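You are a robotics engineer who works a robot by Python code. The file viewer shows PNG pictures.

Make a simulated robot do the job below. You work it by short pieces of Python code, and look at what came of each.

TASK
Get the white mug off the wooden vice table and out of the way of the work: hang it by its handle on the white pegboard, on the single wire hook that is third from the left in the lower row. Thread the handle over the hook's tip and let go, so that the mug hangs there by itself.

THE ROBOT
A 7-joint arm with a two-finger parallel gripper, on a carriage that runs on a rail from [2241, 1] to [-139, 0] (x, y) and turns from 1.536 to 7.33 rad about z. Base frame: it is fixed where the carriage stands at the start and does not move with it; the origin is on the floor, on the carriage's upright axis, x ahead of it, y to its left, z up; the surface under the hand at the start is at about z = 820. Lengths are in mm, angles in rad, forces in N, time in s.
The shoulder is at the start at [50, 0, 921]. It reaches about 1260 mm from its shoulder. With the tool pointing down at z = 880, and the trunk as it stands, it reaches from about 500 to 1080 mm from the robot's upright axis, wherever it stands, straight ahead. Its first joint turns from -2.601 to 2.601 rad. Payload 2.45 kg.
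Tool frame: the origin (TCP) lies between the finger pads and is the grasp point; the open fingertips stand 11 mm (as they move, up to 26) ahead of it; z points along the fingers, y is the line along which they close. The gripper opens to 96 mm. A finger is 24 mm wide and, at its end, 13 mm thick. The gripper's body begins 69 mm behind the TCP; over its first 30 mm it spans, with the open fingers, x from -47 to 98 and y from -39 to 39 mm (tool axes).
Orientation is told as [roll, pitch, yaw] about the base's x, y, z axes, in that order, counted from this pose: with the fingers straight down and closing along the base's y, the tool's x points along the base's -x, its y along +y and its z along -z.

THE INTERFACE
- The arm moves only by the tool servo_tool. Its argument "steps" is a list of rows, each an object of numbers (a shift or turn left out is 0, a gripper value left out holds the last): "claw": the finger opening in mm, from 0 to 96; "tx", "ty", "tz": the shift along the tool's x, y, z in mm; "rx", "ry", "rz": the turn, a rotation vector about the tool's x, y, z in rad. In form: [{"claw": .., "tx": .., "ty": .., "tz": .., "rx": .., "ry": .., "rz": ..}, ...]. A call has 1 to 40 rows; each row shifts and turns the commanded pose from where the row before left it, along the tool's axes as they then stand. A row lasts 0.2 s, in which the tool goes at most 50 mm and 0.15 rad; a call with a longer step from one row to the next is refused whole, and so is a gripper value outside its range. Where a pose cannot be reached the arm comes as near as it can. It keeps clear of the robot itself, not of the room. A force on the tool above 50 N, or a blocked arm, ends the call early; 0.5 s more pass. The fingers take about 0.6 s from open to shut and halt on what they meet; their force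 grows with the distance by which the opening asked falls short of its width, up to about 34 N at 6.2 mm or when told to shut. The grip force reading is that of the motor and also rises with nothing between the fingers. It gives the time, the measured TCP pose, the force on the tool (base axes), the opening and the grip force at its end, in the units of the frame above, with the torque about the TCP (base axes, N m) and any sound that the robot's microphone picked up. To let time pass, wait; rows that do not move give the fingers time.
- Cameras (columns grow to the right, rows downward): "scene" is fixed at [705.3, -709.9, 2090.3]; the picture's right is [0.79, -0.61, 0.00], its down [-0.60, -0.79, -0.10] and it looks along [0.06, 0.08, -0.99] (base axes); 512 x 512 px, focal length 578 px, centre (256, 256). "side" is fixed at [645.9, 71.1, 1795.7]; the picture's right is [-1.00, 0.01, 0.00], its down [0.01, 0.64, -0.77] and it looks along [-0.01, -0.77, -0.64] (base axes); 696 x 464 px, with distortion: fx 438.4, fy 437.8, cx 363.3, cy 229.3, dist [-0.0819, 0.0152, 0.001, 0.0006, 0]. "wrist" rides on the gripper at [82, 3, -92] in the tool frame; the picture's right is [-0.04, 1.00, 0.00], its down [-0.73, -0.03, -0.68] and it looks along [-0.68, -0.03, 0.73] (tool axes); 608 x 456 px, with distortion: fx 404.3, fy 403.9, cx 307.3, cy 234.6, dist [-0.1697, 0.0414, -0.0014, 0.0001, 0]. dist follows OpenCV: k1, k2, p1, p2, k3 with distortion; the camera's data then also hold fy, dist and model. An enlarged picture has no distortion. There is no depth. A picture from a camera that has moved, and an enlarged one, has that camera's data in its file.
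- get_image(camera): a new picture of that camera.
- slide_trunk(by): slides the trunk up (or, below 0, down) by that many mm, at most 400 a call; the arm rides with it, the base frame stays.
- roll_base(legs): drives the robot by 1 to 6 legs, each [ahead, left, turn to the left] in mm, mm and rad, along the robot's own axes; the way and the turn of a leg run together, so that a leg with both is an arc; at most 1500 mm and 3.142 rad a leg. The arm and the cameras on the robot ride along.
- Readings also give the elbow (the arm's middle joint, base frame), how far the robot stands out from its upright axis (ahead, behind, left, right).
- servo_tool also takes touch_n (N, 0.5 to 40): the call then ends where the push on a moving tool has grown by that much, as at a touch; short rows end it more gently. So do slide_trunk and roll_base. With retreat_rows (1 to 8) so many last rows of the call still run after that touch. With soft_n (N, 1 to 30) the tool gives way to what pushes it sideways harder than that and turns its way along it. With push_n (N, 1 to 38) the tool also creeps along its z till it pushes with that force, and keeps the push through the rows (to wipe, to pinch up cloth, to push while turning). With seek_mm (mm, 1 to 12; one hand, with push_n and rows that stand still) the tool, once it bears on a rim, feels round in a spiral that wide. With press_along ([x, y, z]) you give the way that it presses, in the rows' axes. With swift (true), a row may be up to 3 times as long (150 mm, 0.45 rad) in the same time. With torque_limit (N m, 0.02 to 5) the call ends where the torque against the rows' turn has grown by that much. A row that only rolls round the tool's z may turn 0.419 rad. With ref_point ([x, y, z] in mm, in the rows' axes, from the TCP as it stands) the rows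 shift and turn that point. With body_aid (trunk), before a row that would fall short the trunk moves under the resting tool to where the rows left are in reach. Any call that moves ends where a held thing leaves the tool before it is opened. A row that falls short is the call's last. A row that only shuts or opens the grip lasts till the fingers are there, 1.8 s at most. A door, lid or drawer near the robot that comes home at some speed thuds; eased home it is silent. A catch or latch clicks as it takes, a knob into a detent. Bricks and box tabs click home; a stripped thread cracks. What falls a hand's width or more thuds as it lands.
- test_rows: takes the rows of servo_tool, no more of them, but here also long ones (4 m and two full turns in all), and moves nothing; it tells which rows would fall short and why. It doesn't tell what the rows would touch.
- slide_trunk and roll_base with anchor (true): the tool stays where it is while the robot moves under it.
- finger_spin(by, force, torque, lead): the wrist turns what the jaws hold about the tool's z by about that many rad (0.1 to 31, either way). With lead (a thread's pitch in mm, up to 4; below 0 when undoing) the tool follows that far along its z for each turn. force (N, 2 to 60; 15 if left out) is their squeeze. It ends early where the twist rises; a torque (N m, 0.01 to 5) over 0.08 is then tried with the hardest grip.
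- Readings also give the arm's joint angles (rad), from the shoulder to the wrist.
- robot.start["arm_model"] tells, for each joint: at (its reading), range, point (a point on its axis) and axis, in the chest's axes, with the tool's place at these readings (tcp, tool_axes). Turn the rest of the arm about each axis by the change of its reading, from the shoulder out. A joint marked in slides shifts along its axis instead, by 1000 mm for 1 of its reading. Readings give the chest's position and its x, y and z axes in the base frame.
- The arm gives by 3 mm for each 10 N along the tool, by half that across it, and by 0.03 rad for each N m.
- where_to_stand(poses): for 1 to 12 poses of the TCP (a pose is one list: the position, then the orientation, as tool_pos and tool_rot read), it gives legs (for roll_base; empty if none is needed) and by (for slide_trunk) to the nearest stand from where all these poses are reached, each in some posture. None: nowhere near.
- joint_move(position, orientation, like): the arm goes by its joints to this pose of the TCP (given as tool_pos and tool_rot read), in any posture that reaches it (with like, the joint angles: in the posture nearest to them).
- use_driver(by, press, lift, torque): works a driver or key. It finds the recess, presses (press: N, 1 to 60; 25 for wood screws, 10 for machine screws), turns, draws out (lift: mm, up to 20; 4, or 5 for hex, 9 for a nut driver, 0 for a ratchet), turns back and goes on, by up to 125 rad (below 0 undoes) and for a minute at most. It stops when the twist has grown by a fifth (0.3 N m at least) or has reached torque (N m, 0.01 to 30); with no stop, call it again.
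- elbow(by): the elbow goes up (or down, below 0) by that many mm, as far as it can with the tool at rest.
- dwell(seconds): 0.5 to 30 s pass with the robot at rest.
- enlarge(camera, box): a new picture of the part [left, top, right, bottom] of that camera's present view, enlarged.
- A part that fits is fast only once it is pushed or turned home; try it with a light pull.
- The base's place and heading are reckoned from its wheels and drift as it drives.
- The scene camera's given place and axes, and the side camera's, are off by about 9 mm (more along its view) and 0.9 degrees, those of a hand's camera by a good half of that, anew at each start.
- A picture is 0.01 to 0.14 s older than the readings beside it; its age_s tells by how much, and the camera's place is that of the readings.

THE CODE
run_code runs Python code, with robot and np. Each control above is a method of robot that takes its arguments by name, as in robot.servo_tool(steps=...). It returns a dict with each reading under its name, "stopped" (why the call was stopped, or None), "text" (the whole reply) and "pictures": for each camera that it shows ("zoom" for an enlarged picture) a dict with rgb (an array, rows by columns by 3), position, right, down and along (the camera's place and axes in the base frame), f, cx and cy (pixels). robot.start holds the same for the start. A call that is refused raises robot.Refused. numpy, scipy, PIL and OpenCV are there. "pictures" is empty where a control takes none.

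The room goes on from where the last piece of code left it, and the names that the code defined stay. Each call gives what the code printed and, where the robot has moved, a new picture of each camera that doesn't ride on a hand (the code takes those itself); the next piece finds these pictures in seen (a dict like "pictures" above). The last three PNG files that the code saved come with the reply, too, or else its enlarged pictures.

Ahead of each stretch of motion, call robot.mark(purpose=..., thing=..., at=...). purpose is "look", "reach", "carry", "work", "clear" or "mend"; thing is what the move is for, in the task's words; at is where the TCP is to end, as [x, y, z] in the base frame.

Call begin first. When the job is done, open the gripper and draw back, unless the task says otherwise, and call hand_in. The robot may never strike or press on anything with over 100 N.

Request:
begin()

```text
The code runs in /workdir/runs/start0.
clock: 0.0
tool_pos: [334.6, -570.2, 999.7]
tool_rot: [0.0, 0.001, 0.0]
contact_force: [-0.8, 0.5, -0.4]
ft_torque: [0.02, -0.02, -0.01]
grip_width: 96.1
grasp_force: 0.1
joint angles: [1.107, 2.007, 0.119, 0.122, 0.0, -2.007, -1.107]
elbow: [293.0, -488.8, 1174.6]
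trunk travel left (down, up): [-426.0, 284.0]
robot x, y, heading: [2.3, -0.6, 0.002]
stands out: [2451.0, 349.0, 274.0, 638.0]
chest position: [0.6, 0.3, 921.2]
chest axes: [[1.0, 0.0, 0.0], [0.0, 1.0, 0.0], [0.0, 0.0, 1.0]]
at 0 s; pictures: scene, side
```

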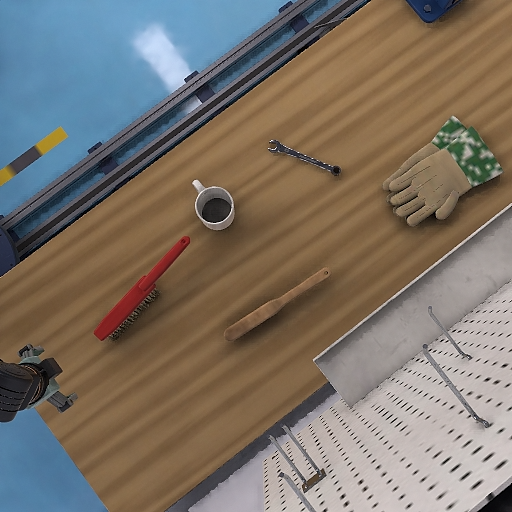

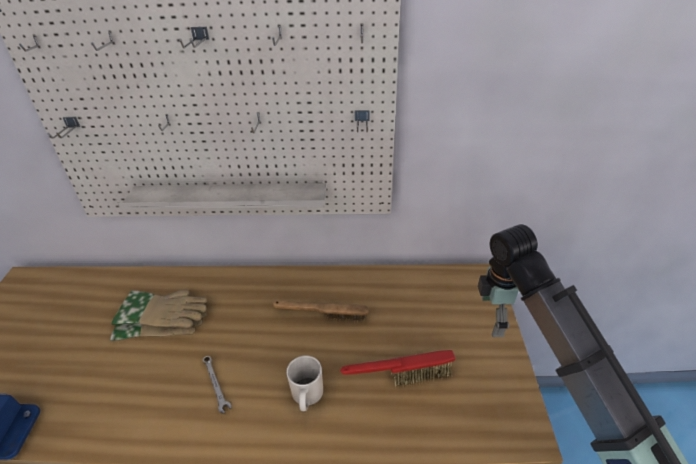

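```python
from PIL import Image
import json
print(robot.start.keys())
print(robot.start['arm_model'])
for k,v in robot.start['pictures'].items():
    print(k,{a:b for a,b in v.items() if a!='rgb'})
def save(p,name):
    Image.fromarray(np.asarray(p['rgb']).astype(np.uint8)).save(name)
def zoom(cam,box,name=None):
    r=robot.enlarge(camera=cam,box=box)
    p=r['pictures']['zoom']
    if name: save(p,name)
    return p
z1=zoom('side',[0,0,420,280],'a.png')
z2=zoom('side',[265,340,345,420],'b.png')
z3=zoom('scene',[170,160,260,250],'c.png')
print({a:b for a,b in z1.items() if a!='rgb'},z1['rgb'].shape)
```

```text
dict_keys(['stopped', 'text', 'clock', 'tool_pos', 'tool_rot', 'contact_force', 'ft_torque', 'grip_width', 'grasp_force', 'joint angles', 'elbow', 'trunk travel left (down, up)', 'robot x, y, heading', 'stands out', 'chest position', 'chest axes', 'pictures', 'arm_model'])
{'at': [1.10724, 2.00643, 0.11833, 0.1227, 0.0, -2.00643, -1.10741], 'range': [[-2.56563, 2.56563], [0.66323, 2.40855], [0.0, 0.29671], [0.0, 0.29671], [-2.86234, 2.86234], [-2.00713, 2.00713], [-3.00197, 3.00197]], 'point': [[50.0, 0.0, -130.0], [50.0, 0.0, 0.0], [235.8, -371.7, 193.4], [293.6, -487.5, 253.6], [293.6, -487.5, 253.6], [334.2, -568.6, 295.8], [334.2, -568.6, 230.8]], 'axis': [[0.0, 0.0, -1.0], [-0.8945, -0.4471, 0.0], [0.4053, -0.811, 0.422], [0.4053, -0.811, 0.422], [0.4053, -0.811, 0.422], [-0.8945, -0.447, 0.0001], [0.0, -0.0001, -1.0]], 'slides': [False, False, True, True, False, False, False], 'tcp': [334.2, -568.6, 79.2], 'tool_axes': [[-1.0, 0.0, 0.0], [0.0, 1.0, -0.0001], [0.0, -0.0001, -1.0]]}
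scene {'position': array([ 705.3, -709.9, 2090.3]), 'right': array([ 0.7945, -0.6072,  0.    ]), 'down': array([-0.604 , -0.7903, -0.1026]), 'along': array([ 0.0623,  0.0815, -0.9947]), 'f': 577.6, 'cx': 256.0, 'cy': 256.0, 'age_s': 0.141}
wrist {'position': array([ 252.8, -564.6, 1092.3]), 'right': array([4.100e-02, 9.992e-01, 5.000e-04]), 'down': array([ 0.7339, -0.0304,  0.6785]), 'along': array([ 0.678 , -0.0274, -0.7346]), 'f': 404.3, 'cx': 307.3, 'cy': 234.6, 'fy': 403.9, 'dist': array([-1.697e-01,  4.140e-02, -1.400e-03,  1.000e-04,  0.000e+00]), 'model': 'radial', 'age_s': 0.123}
side {'position': array([ 645.9,   71.1, 1795.7]), 'right': array([-1.   ,  0.009,  0.   ]), 'down': array([ 0.0058,  0.6408, -0.7677]), 'along': array([-0.0069, -0.7676, -0.6408]), 'f': 438.4, 'cx': 363.3, 'cy': 229.3, 'fy': 437.8, 'dist': array([-0.0819,  0.0152,  0.001 ,  0.0006,  0.    ]), 'model': 'radial', 'age_s': 0.137}
{'position': array([ 645.9,   71.1, 1795.7]), 'right': array([-1.   ,  0.009,  0.   ]), 'down': array([ 0.0058,  0.6408, -0.7677]), 'along': array([-0.0069, -0.7676, -0.6408]), 'f': 666.9, 'cx': 602.8, 'cy': 378.4, 'age_s': 0.137} (460, 696, 3)
at 0 s; pictures: a.png, b.png, c.png
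```

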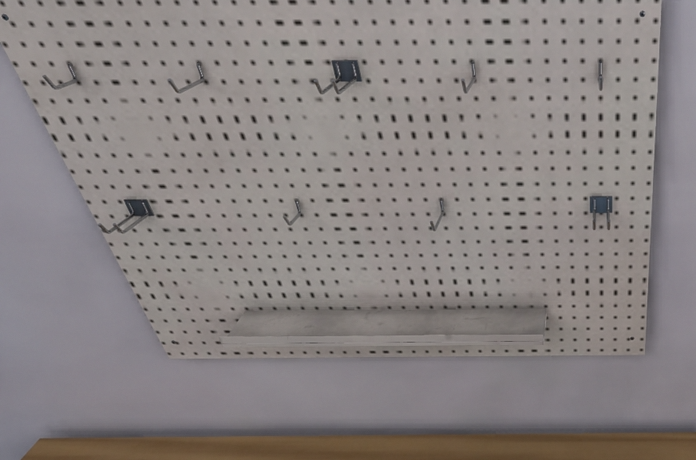

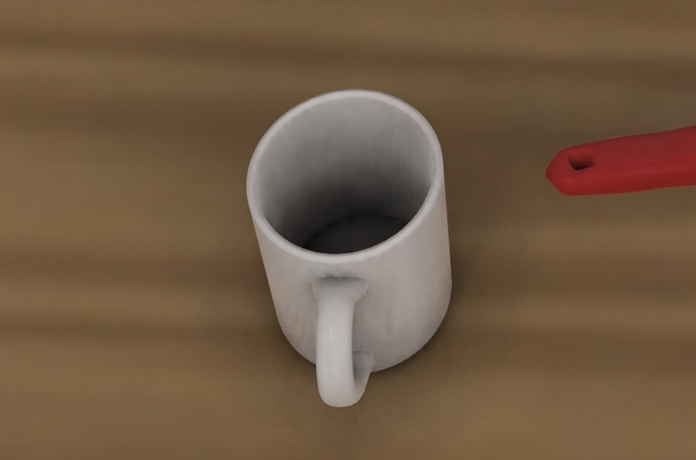

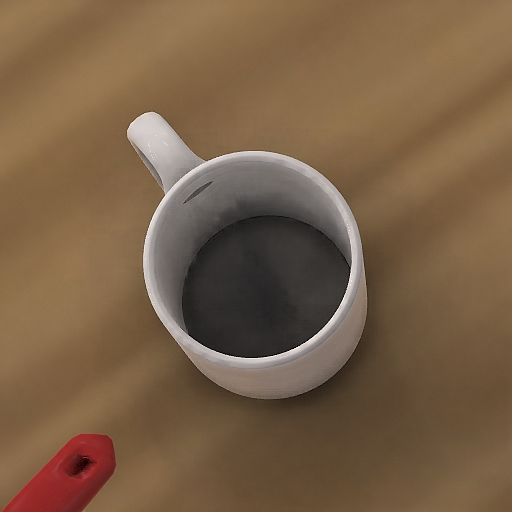

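```python
zh_side=zoom('side',[220,95,300,148],'a.png')
zh_sc=zoom('scene',[400,290,510,440],'b.png')
w=robot.get_image(camera='wrist')['pictures']['wrist']; save(w,'c.png')
for z in (zh_side,zh_sc): print({a:b for a,b in z.items() if a!='rgb'},z['rgb'].shape)
```

```text
{'position': array([ 645.9,   71.1, 1795.7]), 'right': array([-1.   ,  0.009,  0.   ]), 'down': array([ 0.0058,  0.6408, -0.7677]), 'along': array([-0.0069, -0.7676, -0.6408]), 'f': 3656.2, 'cx': 1221.9, 'cy': 1142.4, 'age_s': 0.137} (460, 696, 3)
{'position': array([ 705.3, -709.9, 2090.3]), 'right': array([ 0.7945, -0.6072,  0.    ]), 'down': array([-0.604 , -0.7903, -0.1026]), 'along': array([ 0.0623,  0.0815, -0.9947]), 'f': 1971.5, 'cx': -361.8, 'cy': -116.1, 'age_s': 0.141} (512, 512, 3)
at 0 s; pictures: a.png, b.png, c.png
```

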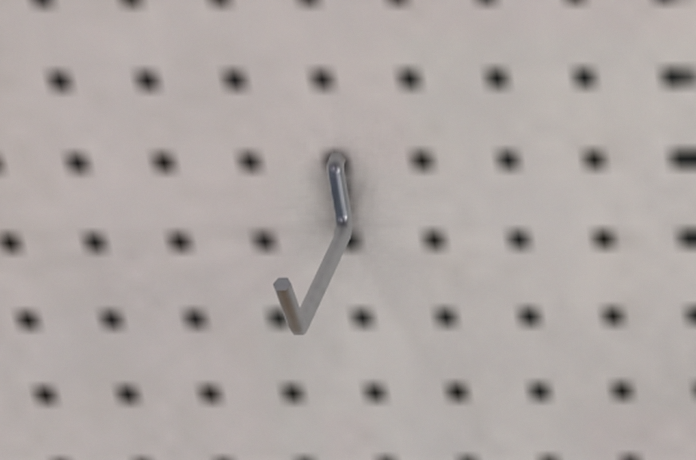

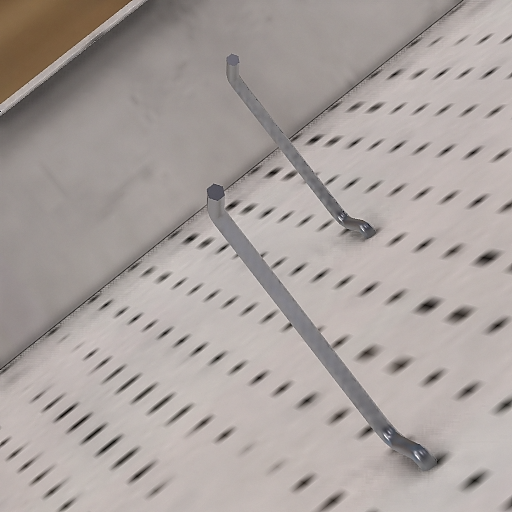

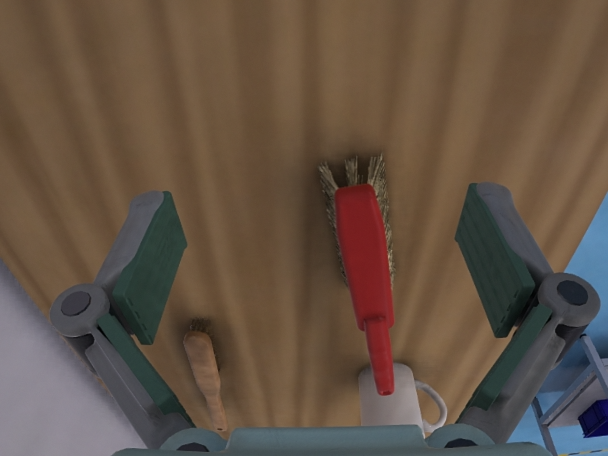

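```python
import cv2
def ray(p,u,v):
    if 'dist' in p and p.get('dist') is not None:
        K=np.array([[p['f'],0,p['cx']],[0,p.get('fy',p['f']),p['cy']],[0,0,1.]])
        x,y=cv2.undistortPoints(np.array([[[u,v]]],float),K,np.array(p['dist']))[0,0]
    else:
        x=(u-p['cx'])/p['f'];y=(v-p['cy'])/p['f']
    d=np.array(p['along'])+x*np.array(p['right'])+y*np.array(p['down'])
    return np.array(p['position'],float),d/np.linalg.norm(d)
def proj(p,X):
    X=np.atleast_2d(X)-np.array(p['position'])
    c=np.stack([X@p['right'],X@p['down'],X@p['along']],1)
    x=c[:,0]/c[:,2];y=c[:,1]/c[:,2]
    if 'dist' in p and p.get('dist') is not None:
        k1,k2,p1,p2,k3=p['dist'];r2=x*x+y*y;s=1+k1*r2+k2*r2**2+k3*r2**3
        x,y=x*s+2*p1*x*y+p2*(r2+2*x*x),y*s+p1*(r2+2*y*y)+2*p2*x*y
    return np.stack([p['cx']+p['f']*x,p['cy']+p.get('fy',p['f'])*y],1)
def tri(*rs):
    A=np.zeros((3,3));b=np.zeros(3)
    for o,d in rs:
        M=np.eye(3)-np.outer(d,d);A+=M;b+=M@o
    X=np.linalg.solve(A,b)
    return X.round(1),[round(float(np.linalg.norm(np.cross(X-o,d))),1) for o,d in rs]
def onpl(r,ax,val):
    o,d=r;return (o+d*(val-o[ax])/d[ax]).round(1)
print('tip',tri(ray(zh_side,281,284),ray(zh_sc,233,60)))
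print('bend',tri(ray(zh_side,299,329),ray(zh_sc,234,80)))
print('root',tri(ray(zh_side,343,226),ray(zh_sc,343,221)))
print('top',tri(ray(zh_side,335,160),ray(zh_sc,368,230)))
print('rimc',tri(ray(z2,345,176),ray(z3,253,258)))
print('handle',tri(ray(z2,335,345),ray(z3,143,125)))
zw=zoom('wrist',[345,345,465,435],'a.png')
print({a:b for a,b in zw.items() if a!='rgb'})
z=zoom('side',[440,200,696,464],'b.png')
z=zoom('scene',[0,320,130,450],'c.png')
```

```text
tip (array([ 891.3, -838.5, 1340.4]), [0.7, 0.7])
bend (array([ 891.2, -847.9, 1322.2]), [0.7, 0.7])
root (array([ 891.2, -915.8, 1320. ]), [0.9, 0.9])
top (array([ 891.5, -919.1, 1338.9]), [0.5, 0.5])
rimc (array([ 774.8, -478.9,  919.4]), [0.4, 0.4])
handle (array([ 773.2, -412.6,  907.9]), [0.5, 0.5])
{'position': array([ 252.8, -564.6, 1092.3]), 'right': array([4.100e-02, 9.992e-01, 5.000e-04]), 'down': array([ 0.7339, -0.0304,  0.6785]), 'along': array([ 0.678 , -0.0274, -0.7346]), 'f': 1767.3, 'cx': -150.7, 'cy': -490.9, 'age_s': 0.123}
at 0 s; pictures: a.png, b.png, c.png
```

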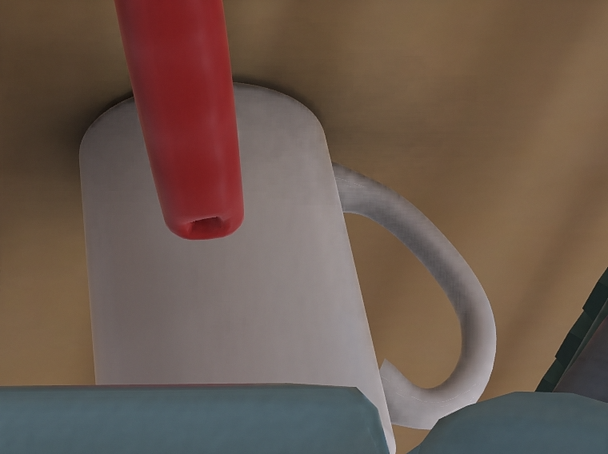

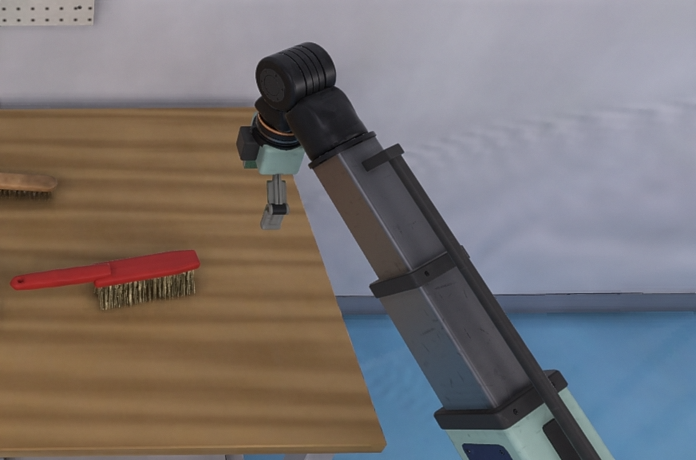

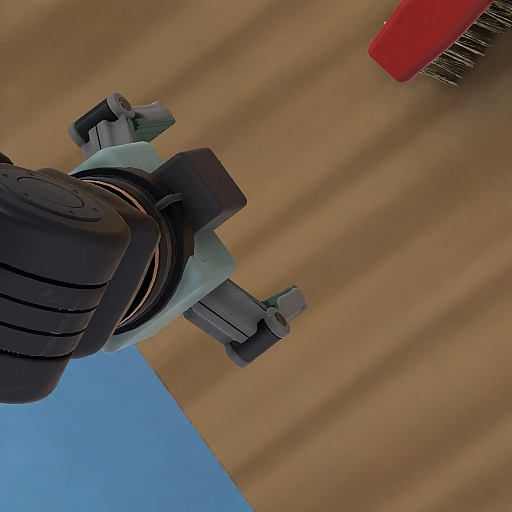

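```python
from scipy.optimize import least_squares
def circ(P):
    P=np.array(P)[:,:2];A=np.c_[2*P,np.ones(len(P))];s=np.linalg.lstsq(A,(P**2).sum(1),rcond=None)[0]
    return s[:2].round(1),round(float(np.sqrt(s[2]+s[0]**2+s[1]**2)),1)
print('scene rim',circ([onpl(ray(z3,*q),2,919.4) for q in [(143,258),(254,151),(363,258),(253,366)]]))
print('side rim',circ([onpl(ray(z2,*q),2,919.4) for q in [(247,188),(355,89),(443,165),(335,263)]]))
print('bottom scene',onpl(ray(z3,275,399),2,820),'side',onpl(ray(z2,380,371),2,820))
inner=[(343,212),(365,217),(390,231),(420,259),(445,290),(459,320),(461,350),(452,375),(432,388),(412,384),(395,370),(384,360)]
outer=[(333,163),(370,177),(410,202),(450,243),(480,285),(495,325),(494,365),(478,403),(430,429),(393,425)]
print('inner',[tuple(onpl(ray(zw,*q),0,773)[1:]) for q in inner])
print('outer',[tuple(onpl(ray(zw,*q),0,773)[1:]) for q in outer])
print('body',[tuple(onpl(ray(zw,*q),0,775)[1:]) for q in [(80,150),(96,383),(324,130),(395,440)]])
S0=robot.start['pictures']['side'];C0=robot.start['pictures']['scene']
for n,q in dict(u1=(75,80),u2=(202,78),u3=(347,78),u4=(475,78),u5=(601,76),l1=(140,212),l2=(299,213),l3=(443,212),l4=(601,210),shelfR=(547,310),shelfL=(245,310)).items():
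    print(n,onpl(ray(z1,*q),1,-917))
print('table front',onpl(ray(C0,100,208),2,820),onpl(ray(C0,300,55),2,820))
za=zoom('side',[170,10,380,150],'a.png')
zb=zoom('scene',[250,400,360,510],'b.png')
```

```text
scene rim (array([ 774.3, -479. ]), 39.6)
side rim (array([ 775.1, -480.1]), 39.6)
bottom scene [ 753.5 -509.2  820. ] side [ 766.2 -448.7  820. ]
inner [(np.float64(-437.6), np.float64(846.0)), (np.float64(-431.4), np.float64(847.7)), (np.float64(-424.9), np.float64(852.1)), (np.float64(-418.1), np.float64(860.6)), (np.float64(-413.1), np.float64(869.8)), (np.float64(-411.2), np.float64(878.4)), (np.float64(-412.8), np.float64(886.7)), (np.float64(-417.0), np.float64(893.4)), (np.float64(-423.3), np.float64(896.8)), (np.float64(-428.6), np.float64(895.7)), (np.float64(-432.4), np.float64(891.8)), (np.float64(-434.9), np.float64(889.1))]
outer [(np.float64(-437.5), np.float64(830.6)), (np.float64(-427.2), np.float64(835.3)), (np.float64(-417.0), np.float64(843.3)), (np.float64(-408.2), np.float64(856.0)), (np.float64(-402.7), np.float64(868.5)), (np.float64(-401.4), np.float64(880.0)), (np.float64(-404.6), np.float64(890.9)), (np.float64(-411.7), np.float64(901.0)), (np.float64(-426.4), np.float64(907.5)), (np.float64(-436.2), np.float64(906.4))]
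body [(np.float64(-514.0), np.float64(823.6)), (np.float64(-516.2), np.float64(893.2)), (np.float64(-437.6), np.float64(818.7)), (np.float64(-436.1), np.float64(909.5))]
u1 [1373.8 -917.  1518.9]
u2 [1196.4 -917.  1521.1]
u3 [ 994.7 -917.  1520.6]
u4 [ 816.  -917.  1520.2]
u5 [ 639.5 -917.  1522.4]
l1 [1371.4 -917.  1320.3]
l2 [1120.7 -917.  1317.5]
l3 [ 891.7 -917.  1318.2]
l4 [ 639.9 -917.  1320.5]
shelfR [ 736.1 -917.  1129.8]
shelfL [1269.6 -917.  1133.1]
table front [ 573.8 -309.1  820. ] [1146.4 -298.9  820. ]
at 0 s; pictures: a.png, b.png
```

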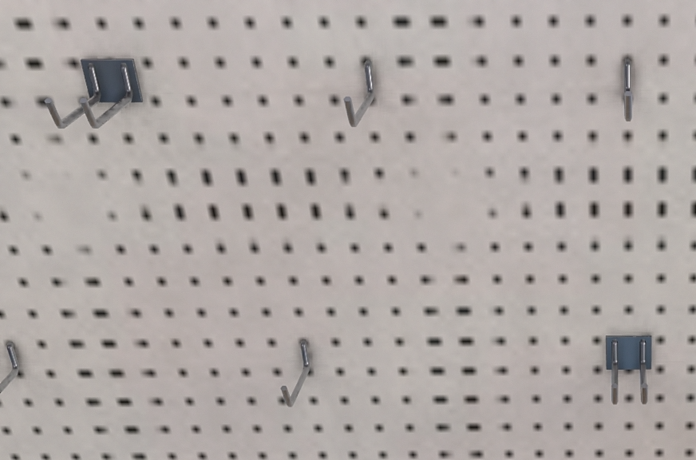

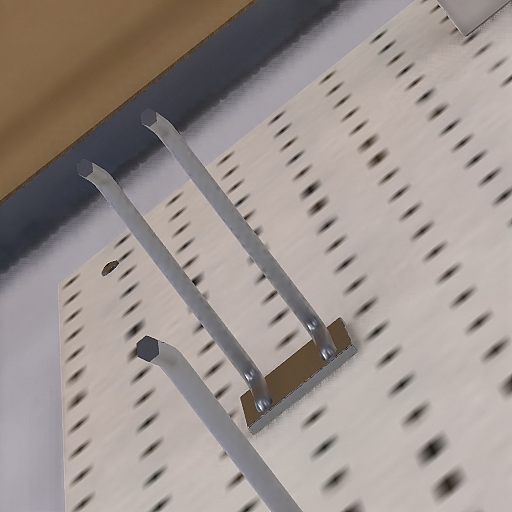

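```python
from scipy.spatial.transform import Rotation as Rot, Slerp
np.set_printoptions(suppress=True,precision=3)
print('brush end',tri(ray(z2,582,162),ray(z3,80,464)))
print('l4 tips',tri(ray(za,615,386),ray(zb,149,117)),tri(ray(za,645,386),ray(zb,85,167)))
print('u5 tip',tri(ray(za,628,95),ray(zb,147,349)),'u4 tip',tri(ray(za,348,99),ray(zh_sc,215,191)))
print('inner bottom ray',onpl(ray(z3,267,299),2,826))
R0=np.diag([-1.,1,-1])
def Rof(rpy): return Rot.from_euler('xyz',rpy).as_matrix()@R0
def rpyof(R): return Rot.from_matrix(R@R0.T).as_euler('xyz')
def pose(r): return np.array(r['tool_pos'],float),Rof(r['tool_rot'])
p0,Rs=pose(robot.start)
for q,yy in [((170,191),-48),((187,244),-48),((152,345),-48),((112,292),-48),((470,183),48),((455,238),48),((497,338),48),((536,285),48)]:
    o,d=ray(w,*q);print(onpl((Rs.T@(o-p0),Rs.T@d),1,yy),end=' ')
def rows_from(p,R,poses,claws=None):
    out=[]
    for i,(q,Q) in enumerate(poses):
        t=R.T@(q-p);rv=Rot.from_matrix(R.T@Q).as_rotvec()
        d=dict(tx=float(t[0]),ty=float(t[1]),tz=float(t[2]),rx=float(rv[0]),ry=float(rv[1]),rz=float(rv[2]))
        if claws is not None and claws[i] is not None: d['claw']=float(claws[i])
        out.append(d);p,R=q,Q
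    return out
def ease(n):
    t=np.arange(1,n+1)/n;return t*t*(3-2*t)
def bez(P,s):
    P=[np.array(x,float) for x in P]
    while len(P)>1:P=[a*(1-s)+b*s for a,b in zip(P,P[1:])]
    return P[0]
def path(P,Ra,Rb,n):
    sl=Slerp([0,1],Rot.from_matrix([Ra,Rb]))
    return [(bez(P,s),sl(min(s,1)).as_matrix()) for s in ease(n)]
Rg=Rof([0,0,np.radians(-88.7)])
pre=np.array([737,-480.4,965.])
n=18
rows1=rows_from(p0,Rs,path([p0,[700,-485,1005],pre],Rs,Rg,n),[None]*6+[44]*(n-6))
print();print(robot.test_rows(steps=rows1)['text'])
def mugR(th,yaw):
    th=np.radians(th);h=np.array([np.cos(th),0,np.sin(th)]);a=np.array([-np.sin(th),0,np.cos(th)])
    return Rot.from_euler('z',-yaw,degrees=True).as_matrix()@np.c_[h,np.cross(a,h),a]
M=mugR(55,12);tcp=np.array([891,-862,1322])+M@np.array([-54,37.7,18]);Rt=M@np.diag([1,-1,-1.])
print(tcp,tcp-216*Rt[:,2],rpyof(Rt))
print(robot.where_to_stand(poses=[list(map(float,tcp))+list(map(float,rpyof(Rt)))])['text'])
```

```text
brush end (array([ 679.7, -497.5,  898.8]), [0.3, 0.3])
l4 tips (array([ 649. , -839.5, 1340.4]), [1.4, 1.4]) (array([ 627.1, -839.5, 1340.4]), [1.4, 1.4])
u5 tip (array([ 638. , -839.8, 1541.8]), [2.5, 2.5]) u4 tip (array([ 815.3, -828.6, 1542.5]), [1.2, 1.2])
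inner bottom ray [ 774.5 -476.8  826. ]
[ -2.5 -48.   24.4] [-29.1 -48.   24.1] [-25.3 -48.  -26. ] [  5.3 -48.  -29.4] [16.9 48.  -3.3] [-4.  48.  -3.3] [ -1.1  48.  -41.6] [ 22.2  48.  -44.6] 
every row is in reach
[ 854.119 -815.619 1288.09 ] [ 681.049 -778.831 1411.983] [0.    0.96  2.932]
legs: [[450.1, 0.1, 0.0]]
by: 200.0
at 0 s; pictures: scene, side
```

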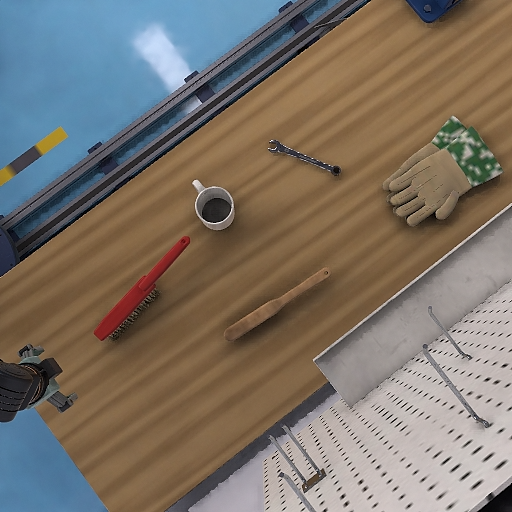

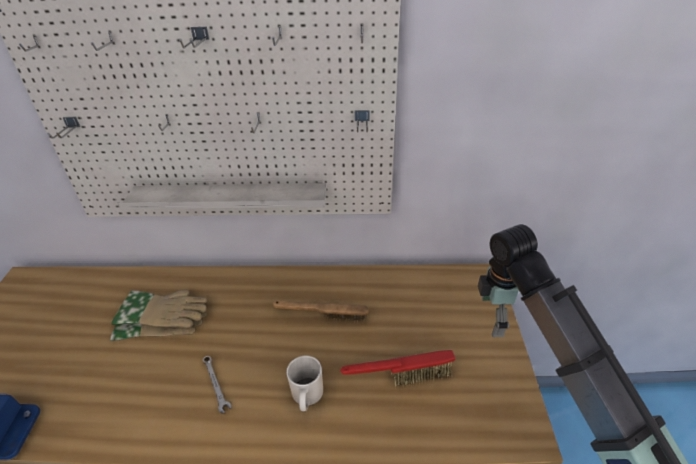

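```python
AM=robot.start['arm_model']
def fk(q):
    T=np.eye(4)
    for i in range(7):
        d=q[i]-AM['at'][i];ax=np.array(AM['axis'][i]);ax=ax/np.linalg.norm(ax);pt=np.array(AM['point'][i]);A=np.eye(4)
        if AM['slides'][i]:A[:3,3]=ax*d*1000
        else:
            A[:3,:3]=Rot.from_rotvec(ax*d).as_matrix();A[:3,3]=pt-A[:3,:3]@pt
        T=T@A
    return T[:3,:3]@np.array(AM['tcp'])+T[:3,3],T[:3,:3]@np.array(AM['tool_axes']).T
def ik(p,R,chest,q0):
    def f(q):
        a,B=fk(q);return np.r_[(a+chest-p)/100,Rot.from_matrix(B@R.T).as_rotvec(),q[2]-q[3]]
    return least_squares(f,q0).x
for bx in (0,200,330):
    qg=ik(np.array([737,-480,912]),Rg,np.array([bx,0,921]),np.array(AM['at'])+[0,0,0,0,0,0,1.5]);print(bx,'grasp',qg)
    for th,yw in((35,12),(55,12),(62,12),(55,0)):
        M=mugR(th,yw);tcp=np.array([891,-868,1322])+M@np.array([-54,37.7,18]);Rt=M@np.diag([1,-1,-1.])
        print('   ',th,yw,ik(tcp,Rt,np.array([bx,0,921+250]),qg+[0,0,0,0,0,0,1.5]))
# wrist camera check on finger tips
def camtool(p,pp,R):
    c=dict(p);c['position']=R.T@(p['position']-pp)
    for k in('right','down','along'):c[k]=R.T@p[k]
    return c
zl=zoom('wrist',[90,180,230,350],'a.png');zr=zoom('wrist',[420,170,560,345],'b.png')
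```

```text
0 grasp [ 0.61   1.814  0.202  0.202  0.    -1.814  0.938]
    35 12 [ 0.867  1.862  0.314  0.314  0.366 -1.37   2.501]
    55 12 [ 0.894  1.806  0.288  0.288  0.633 -1.066  2.363]
    62 12 [ 0.9    1.781  0.281  0.281  0.752 -0.967  2.284]
    55 0 [ 0.931  1.8    0.301  0.301  0.776 -1.218  2.158]
200 grasp [ 0.778  1.866  0.127  0.127  0.    -1.866  0.77 ]
    35 12 [ 1.033  1.896  0.258  0.258  0.437 -1.463  2.368]
    55 12 [ 1.069  1.834  0.233  0.233  0.73  -1.195  2.237]
    62 12 [ 1.077  1.806  0.227  0.227  0.852 -1.109  2.165]
    55 0 [ 1.104  1.825  0.25   0.25   0.846 -1.357  2.056]
330 grasp [ 0.931  1.905  0.087  0.087  0.    -1.905  0.617]
    35 12 [ 1.162  1.917  0.23   0.23   0.487 -1.536  2.267]
    55 12 [ 1.205  1.85   0.207  0.207  0.795 -1.298  2.149]
    62 12 [ 1.214  1.821  0.201  0.201  0.916 -1.221  2.085]
    55 0 [ 1.237  1.839  0.226  0.226  0.892 -1.464  1.983]
at 0 s; pictures: a.png, b.png
```

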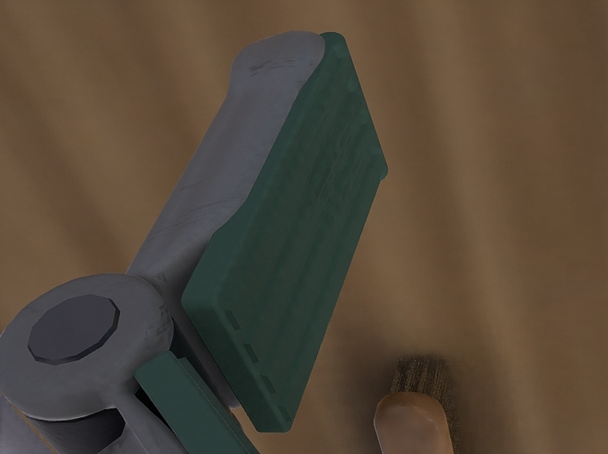

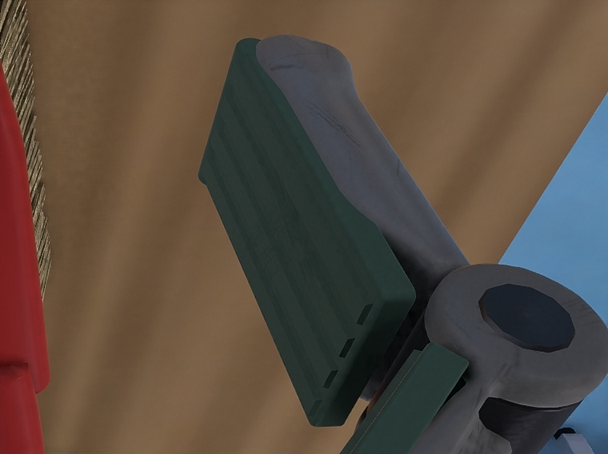

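```python
robot.mark(purpose='reach',thing='white mug',at=[737,-480,912])
r=robot.roll_base(legs=[[300,0,0]]);print(r['text'])
if not r['stopped']:
    p,R=pose(r);n=16
    pre=np.array([737,-480.4,968.])
    rows=rows_from(p,R,path([p,[730,-488,995],pre],R,Rg,n),[None]*2+[32]*(n-2))
    t=robot.test_rows(steps=rows)['text'];print(t)
    if 'every row' in t:
        r=robot.servo_tool(steps=rows);print(r['text'])
        r_pre=r
        w1=robot.get_image(camera='wrist')['pictures']['wrist'];save(w1,'a.png')
        s1=zoom('side',[265,310,385,420],'b.png');c1=zoom('scene',[140,160,250,270],'c.png')
```

```text
clock: 2.2
tool_pos: [627.7, -569.8, 999.4]
tool_rot: [0.001, 0.002, -0.004]
contact_force: [-0.1, -0.2, -0.8]
ft_torque: [0.03, 0.04, -0.01]
grip_width: 96.1
grasp_force: 0.0
joint angles: [1.107, 2.007, 0.119, 0.122, 0.0, -2.007, -1.108]
elbow: [585.5, -486.9, 1170.9]
trunk travel left (down, up): [-426.0, 284.0]
robot x, y, heading: [298.3, 1.0, -0.005]
stands out: [2155.0, 646.0, 274.0, 638.0]
chest position: [296.5, 0.2, 920.5]
chest axes: [[1.0, -0.0044, -0.0001], [0.0044, 1.0, 0.0001], [0.0001, -0.0001, 1.0]]
every row is in reach
clock: 5.7
tool_pos: [738.4, -480.5, 968.3]
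tool_rot: [0.0, -0.007, -1.548]
contact_force: [0.2, -0.4, 0.3]
ft_torque: [0.01, -0.02, 0.01]
grip_width: 31.5
grasp_force: 0.1
joint angles: [0.881, 1.976, 0.105, 0.108, -0.003, -1.969, 0.661]
elbow: [678.4, -407.2, 1144.9]
joints allow a turn about the tool's z of: [2.269, -3.665]
trunk travel left (down, up): [-426.0, 284.0]
robot x, y, heading: [298.1, 1.0, -0.004]
stands out: [2154.0, 647.0, 274.0, 530.0]
chest position: [297.9, 0.7, 920.4]
chest axes: [[1.0, -0.0044, 0.0], [0.0044, 1.0, 0.0], [0.0, 0.0, 1.0]]
at 6 s; pictures: scene, side, a.png, b.png, c.png
```

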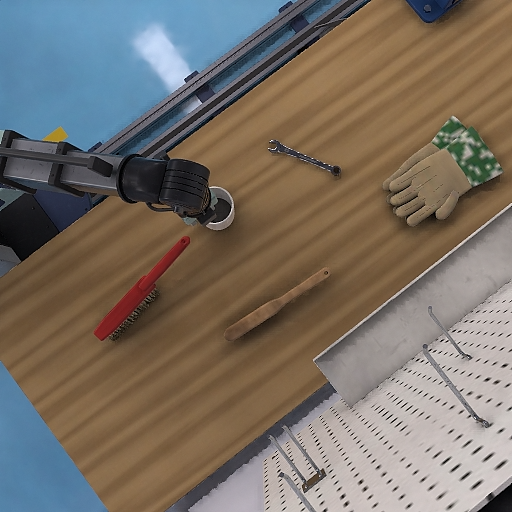

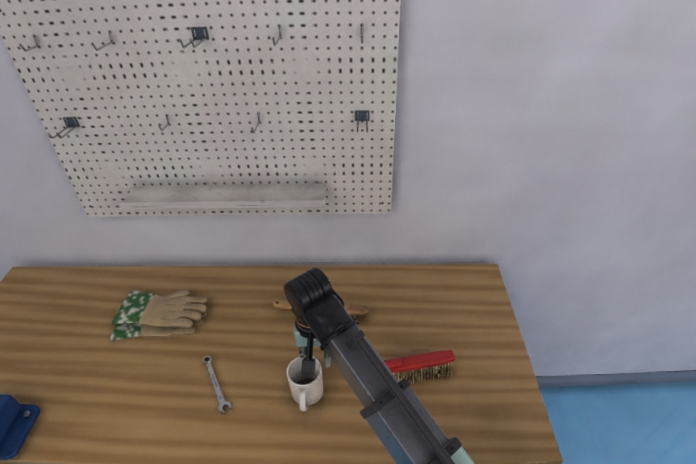

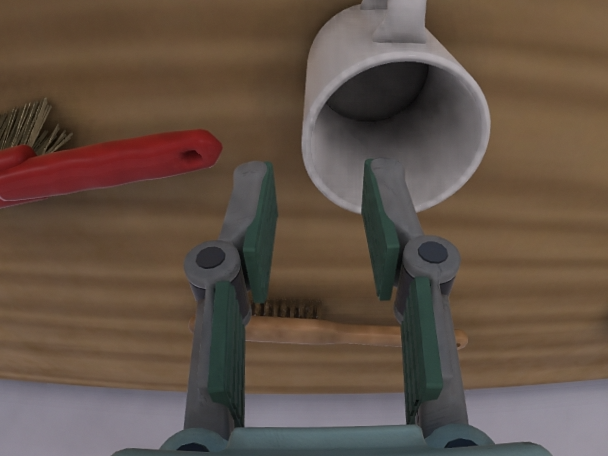

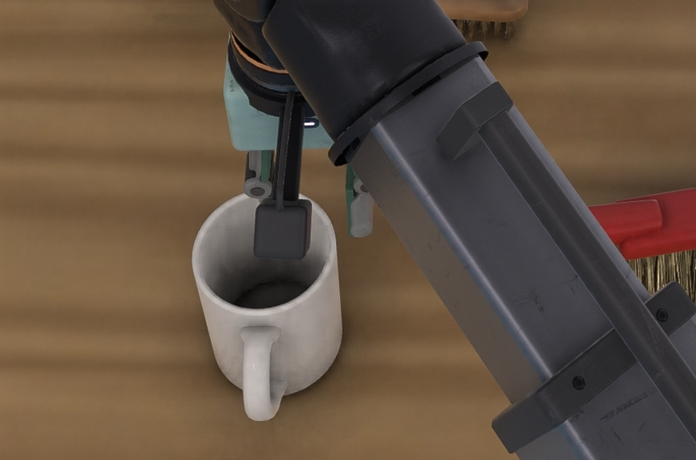

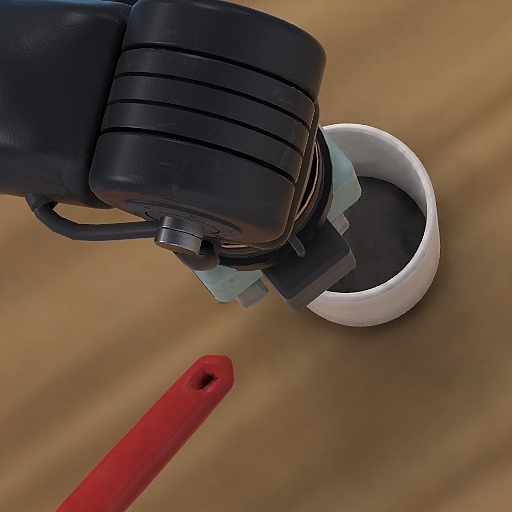

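```python
pp,Rp=pose(r_pre)
ct=camtool(w1,pp,Rp)
print(ct['position'],ct['right'],ct['down'],ct['along'])
def adj(c,v):
    d=dict(c);Q=Rot.from_rotvec(v[3:6]).as_matrix();d['position']=c['position']+v[:3]
    for k in('right','down','along'):d[k]=Q@c[k]
    return d
pairs=[((170.5,191.5),(469.5,183.5),48.05),((187,244),(455,238),48.05),((152,345),(496,337),48.05),((272.5,163.5),(364.5,160),15.75),((277.5,212),(361.5,210),15.75),((266,301),(379,298),15.75)]
def f(v):
    c=adj(ct,v);res=[]
    for i,(a,b,y) in enumerate(pairs):
        x,z=v[6+2*i:8+2*i];res+=list((proj(c,[[x,-y,z],[x,y,z]])-[a,b]).ravel()/0.7)
    res+=list(v[:3]/3)+list(v[3:6]/0.006)
    res+=[(v[6]+v[8])/1,(v[7]-v[9])/.7,(v[7]-10)/1.5,(v[12]+v[14])/1.5,(v[13]-v[15])/1]
    return res
s=least_squares(f,np.r_[np.zeros(6),10,10,-10,10,-12,-33,10,24,-10,24,-12,-20]);vw=s.x[:6];print(s.x,s.cost)
zr1=zoom('wrist',[270,0,530,225],'a.png')
def edgefit(pic,cam,fn,x0,n=72,rng=5):
    pass
rim=[(302,145),(308,115),(330,83),(360,62),(400,52),(440,59),(470,79),(486,103),(490,125),(484,157),(463,186),(440,203),(350,211),(325,196),(308,172)]
for name,c in(('raw',ct),('cal',adj(ct,vw))):
    def g(v):
        return [np.linalg.norm((lambda o,d:(o+d*(v[2]-o[2])/d[2])[:2])(*ray(c,*q))-v[:2])-39.6 for q in rim]
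    s=least_squares(g,[0,37,48]);print(name,s.x,np.std(s.fun),pp+Rp@s.x)
    print(' brush tip',onpl(ray(c,222,148),2,70),' handle root',onpl(ray(c,400,40),2,s.x[2]+12))
print('side finger',onpl(ray(s1,360,236),2,943),proj(s1,pp+Rp@[10,-22,25]),'scene',proj(c1,pp+Rp@[-10,-22,25]))
```

```text
[ 82.706   2.601 -94.081] [-0.042  0.999 -0.002] [-0.733 -0.032 -0.679] [-0.679 -0.027  0.734]
[  3.507  -3.237   0.715   0.005   0.002  -0.004  11.481   9.821 -11.994
   9.581  -8.951 -34.255  11.241  24.629 -10.525  24.52   -2.947 -23.527] 3.587240688970402
raw [-4.983 36.785 53.635] 0.23586647999915564 [ 775.297 -485.018  914.701]
 brush tip [-12.2 -40.9  70. ]  handle root [35.5 36.7 65.6]
cal [-1.142 33.186 54.826] 0.21219747426947017 [ 771.612 -481.269  913.484]
 brush tip [ -8.2 -44.3  70. ]  handle root [39.4 32.9 66.8]
side finger [ 720.6 -473.3  943. ] [[367.79  239.216]] scene [[252.813 302.953]]
at 6 s; pictures: a.png
```

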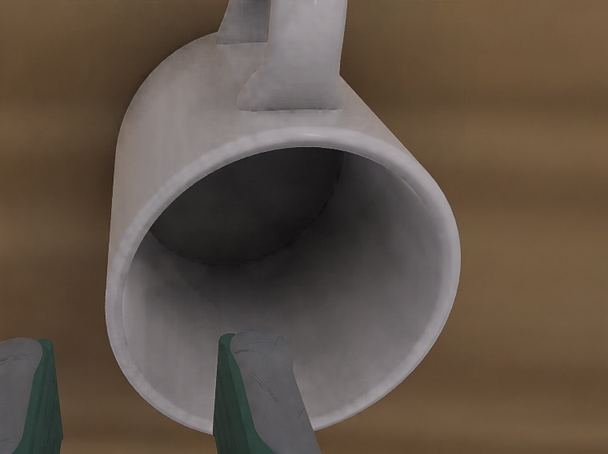

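```python
g=pp+Rp@np.array([-1.1,-3.7,59.])
robot.mark(purpose='reach',thing='white mug',at=[float(x) for x in g])
n=7
rows=rows_from(pp,Rp,path([pp,g+[0,0,35],g],Rp,Rof([0,-0.003,-1.548]),n),[24]*n)
r=robot.servo_tool(steps=rows);print(r['text'])
if not r['stopped'] and np.linalg.norm(r['contact_force'])<3:
    r=robot.servo_tool(steps=[{'claw':0}]);print(r['text'])
r_g=r
w2=robot.get_image(camera='wrist')['pictures']['wrist'];save(w2,'a.png')
s2=zoom('side',[265,310,385,420],'b.png')
```

```text
clock: 7.6
tool_pos: [735.1, -480.8, 908.1]
tool_rot: [-0.001, 0.006, -1.549]
contact_force: [0.4, -0.5, 0.0]
ft_torque: [-0.01, 0.01, -0.01]
grip_width: 23.5
grasp_force: 0.1
joint angles: [0.89, 1.89, 0.094, 0.098, 0.003, -1.894, 0.658]
elbow: [677.3, -411.5, 1094.0]
joints allow a turn about the tool's z of: [2.269, -3.665]
trunk travel left (down, up): [-426.0, 284.0]
robot x, y, heading: [298.1, 1.0, -0.004]
stands out: [2154.0, 647.0, 274.0, 533.0]
chest position: [297.9, 0.7, 920.4]
chest axes: [[1.0, -0.0044, 0.0], [0.0044, 1.0, 0.0], [0.0, 0.0, 1.0]]
clock: 8.3
tool_pos: [735.1, -480.9, 908.1]
tool_rot: [0.002, 0.003, -1.55]
contact_force: [0.0, -0.2, -0.6]
mean force: [0.11, -0.19, -0.1]
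ft_torque: [-0.01, -0.05, -0.03]
grip_width: 6.5
grasp_force: 33.7
joint angles: [0.89, 1.89, 0.094, 0.098, 0.005, -1.894, 0.658]
elbow: [677.3, -411.5, 1094.0]
joints allow a turn about the tool's z of: [2.269, -3.665]
trunk travel left (down, up): [-426.0, 284.0]
robot x, y, heading: [298.1, 1.0, -0.004]
stands out: [2154.0, 647.0, 274.0, 533.0]
chest position: [297.9, 0.6, 920.4]
chest axes: [[1.0, -0.0045, 0.0], [0.0045, 1.0, 0.0], [0.0, 0.0, 1.0]]
at 8 s; pictures: scene, side, a.png, b.png
```

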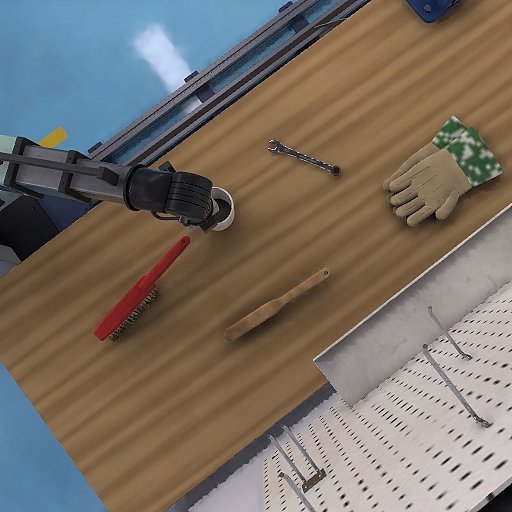

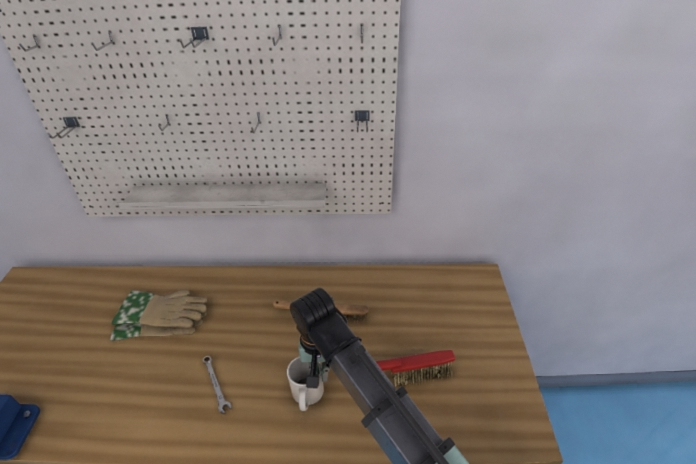

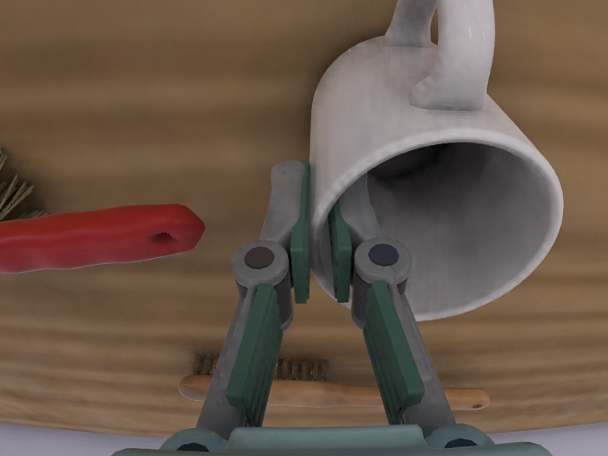

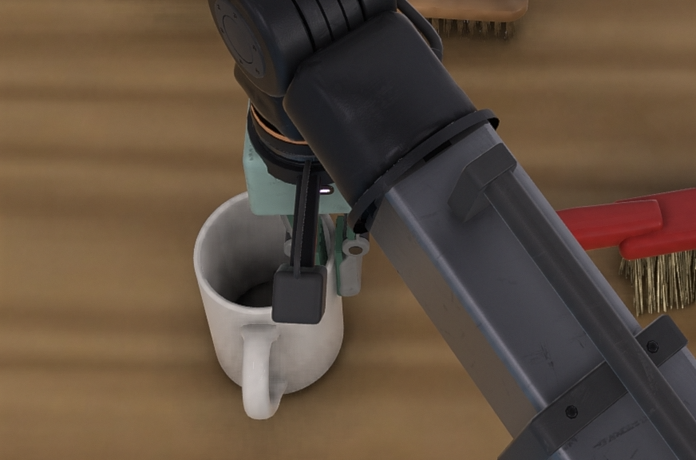

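```python
robot.mark(purpose='carry',thing='white mug',at=[850,-820,1285])
r=robot.slide_trunk(by=260);print(r['text'])
r_l=r
w3=robot.get_image(camera='wrist')['pictures']['wrist'];save(w3,'a.png')
```

```text
clock: 10.5
tool_pos: [735.0, -481.7, 1014.6]
tool_rot: [0.0, 0.004, -1.551]
contact_force: [-0.4, -0.1, 1.0]
ft_torque: [0.01, -0.02, -0.01]
grip_width: 0.0
grasp_force: 27.1
joint angles: [0.89, 1.895, 0.094, 0.099, 0.003, -1.901, 0.658]
elbow: [674.4, -409.9, 1200.1]
trunk travel left (down, up): [-527.0, 183.0]
robot x, y, heading: [298.1, 1.0, -0.004]
stands out: [2154.0, 647.0, 274.0, 533.0]
chest position: [298.5, 1.1, 1023.2]
chest axes: [[1.0, -0.0044, 0.0], [0.0044, 1.0, -0.0001], [0.0, 0.0001, 1.0]]
stopped: the held thing left the tool; the commanded pose is now the measured one
at 10 s; pictures: scene, side, a.png
```

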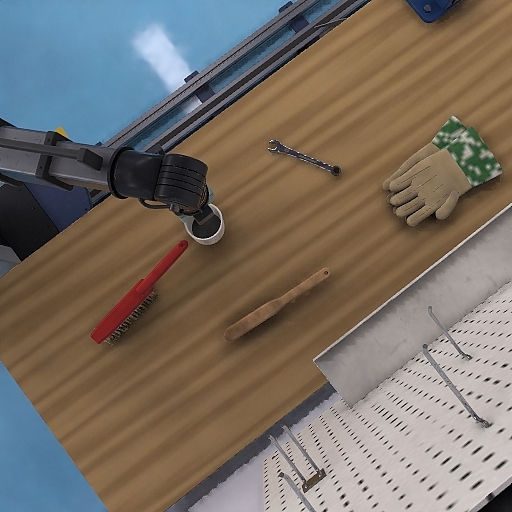

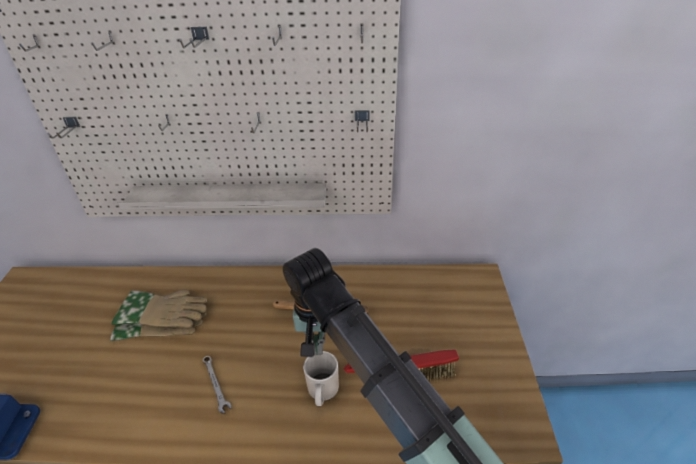

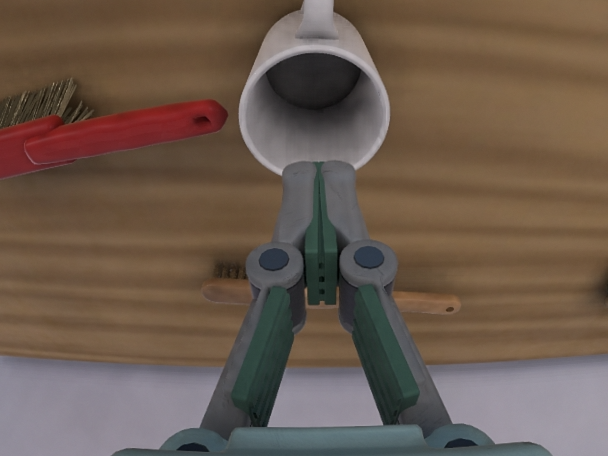

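```python
s3=zoom('side',[285,345,365,415],'a.png');c3=zoom('scene',[165,185,245,265],'b.png')
zw3=zoom('wrist',[180,0,430,190],'c.png')
for z in (s3,c3,zw3):print(z['f'],z['cx'],z['cy'])
```

```text
2780.1 595.1 -738.5
3696.6 582.4 454.4
881.2 309.6 551.7
at 10 s; pictures: a.png, b.png, c.png
```

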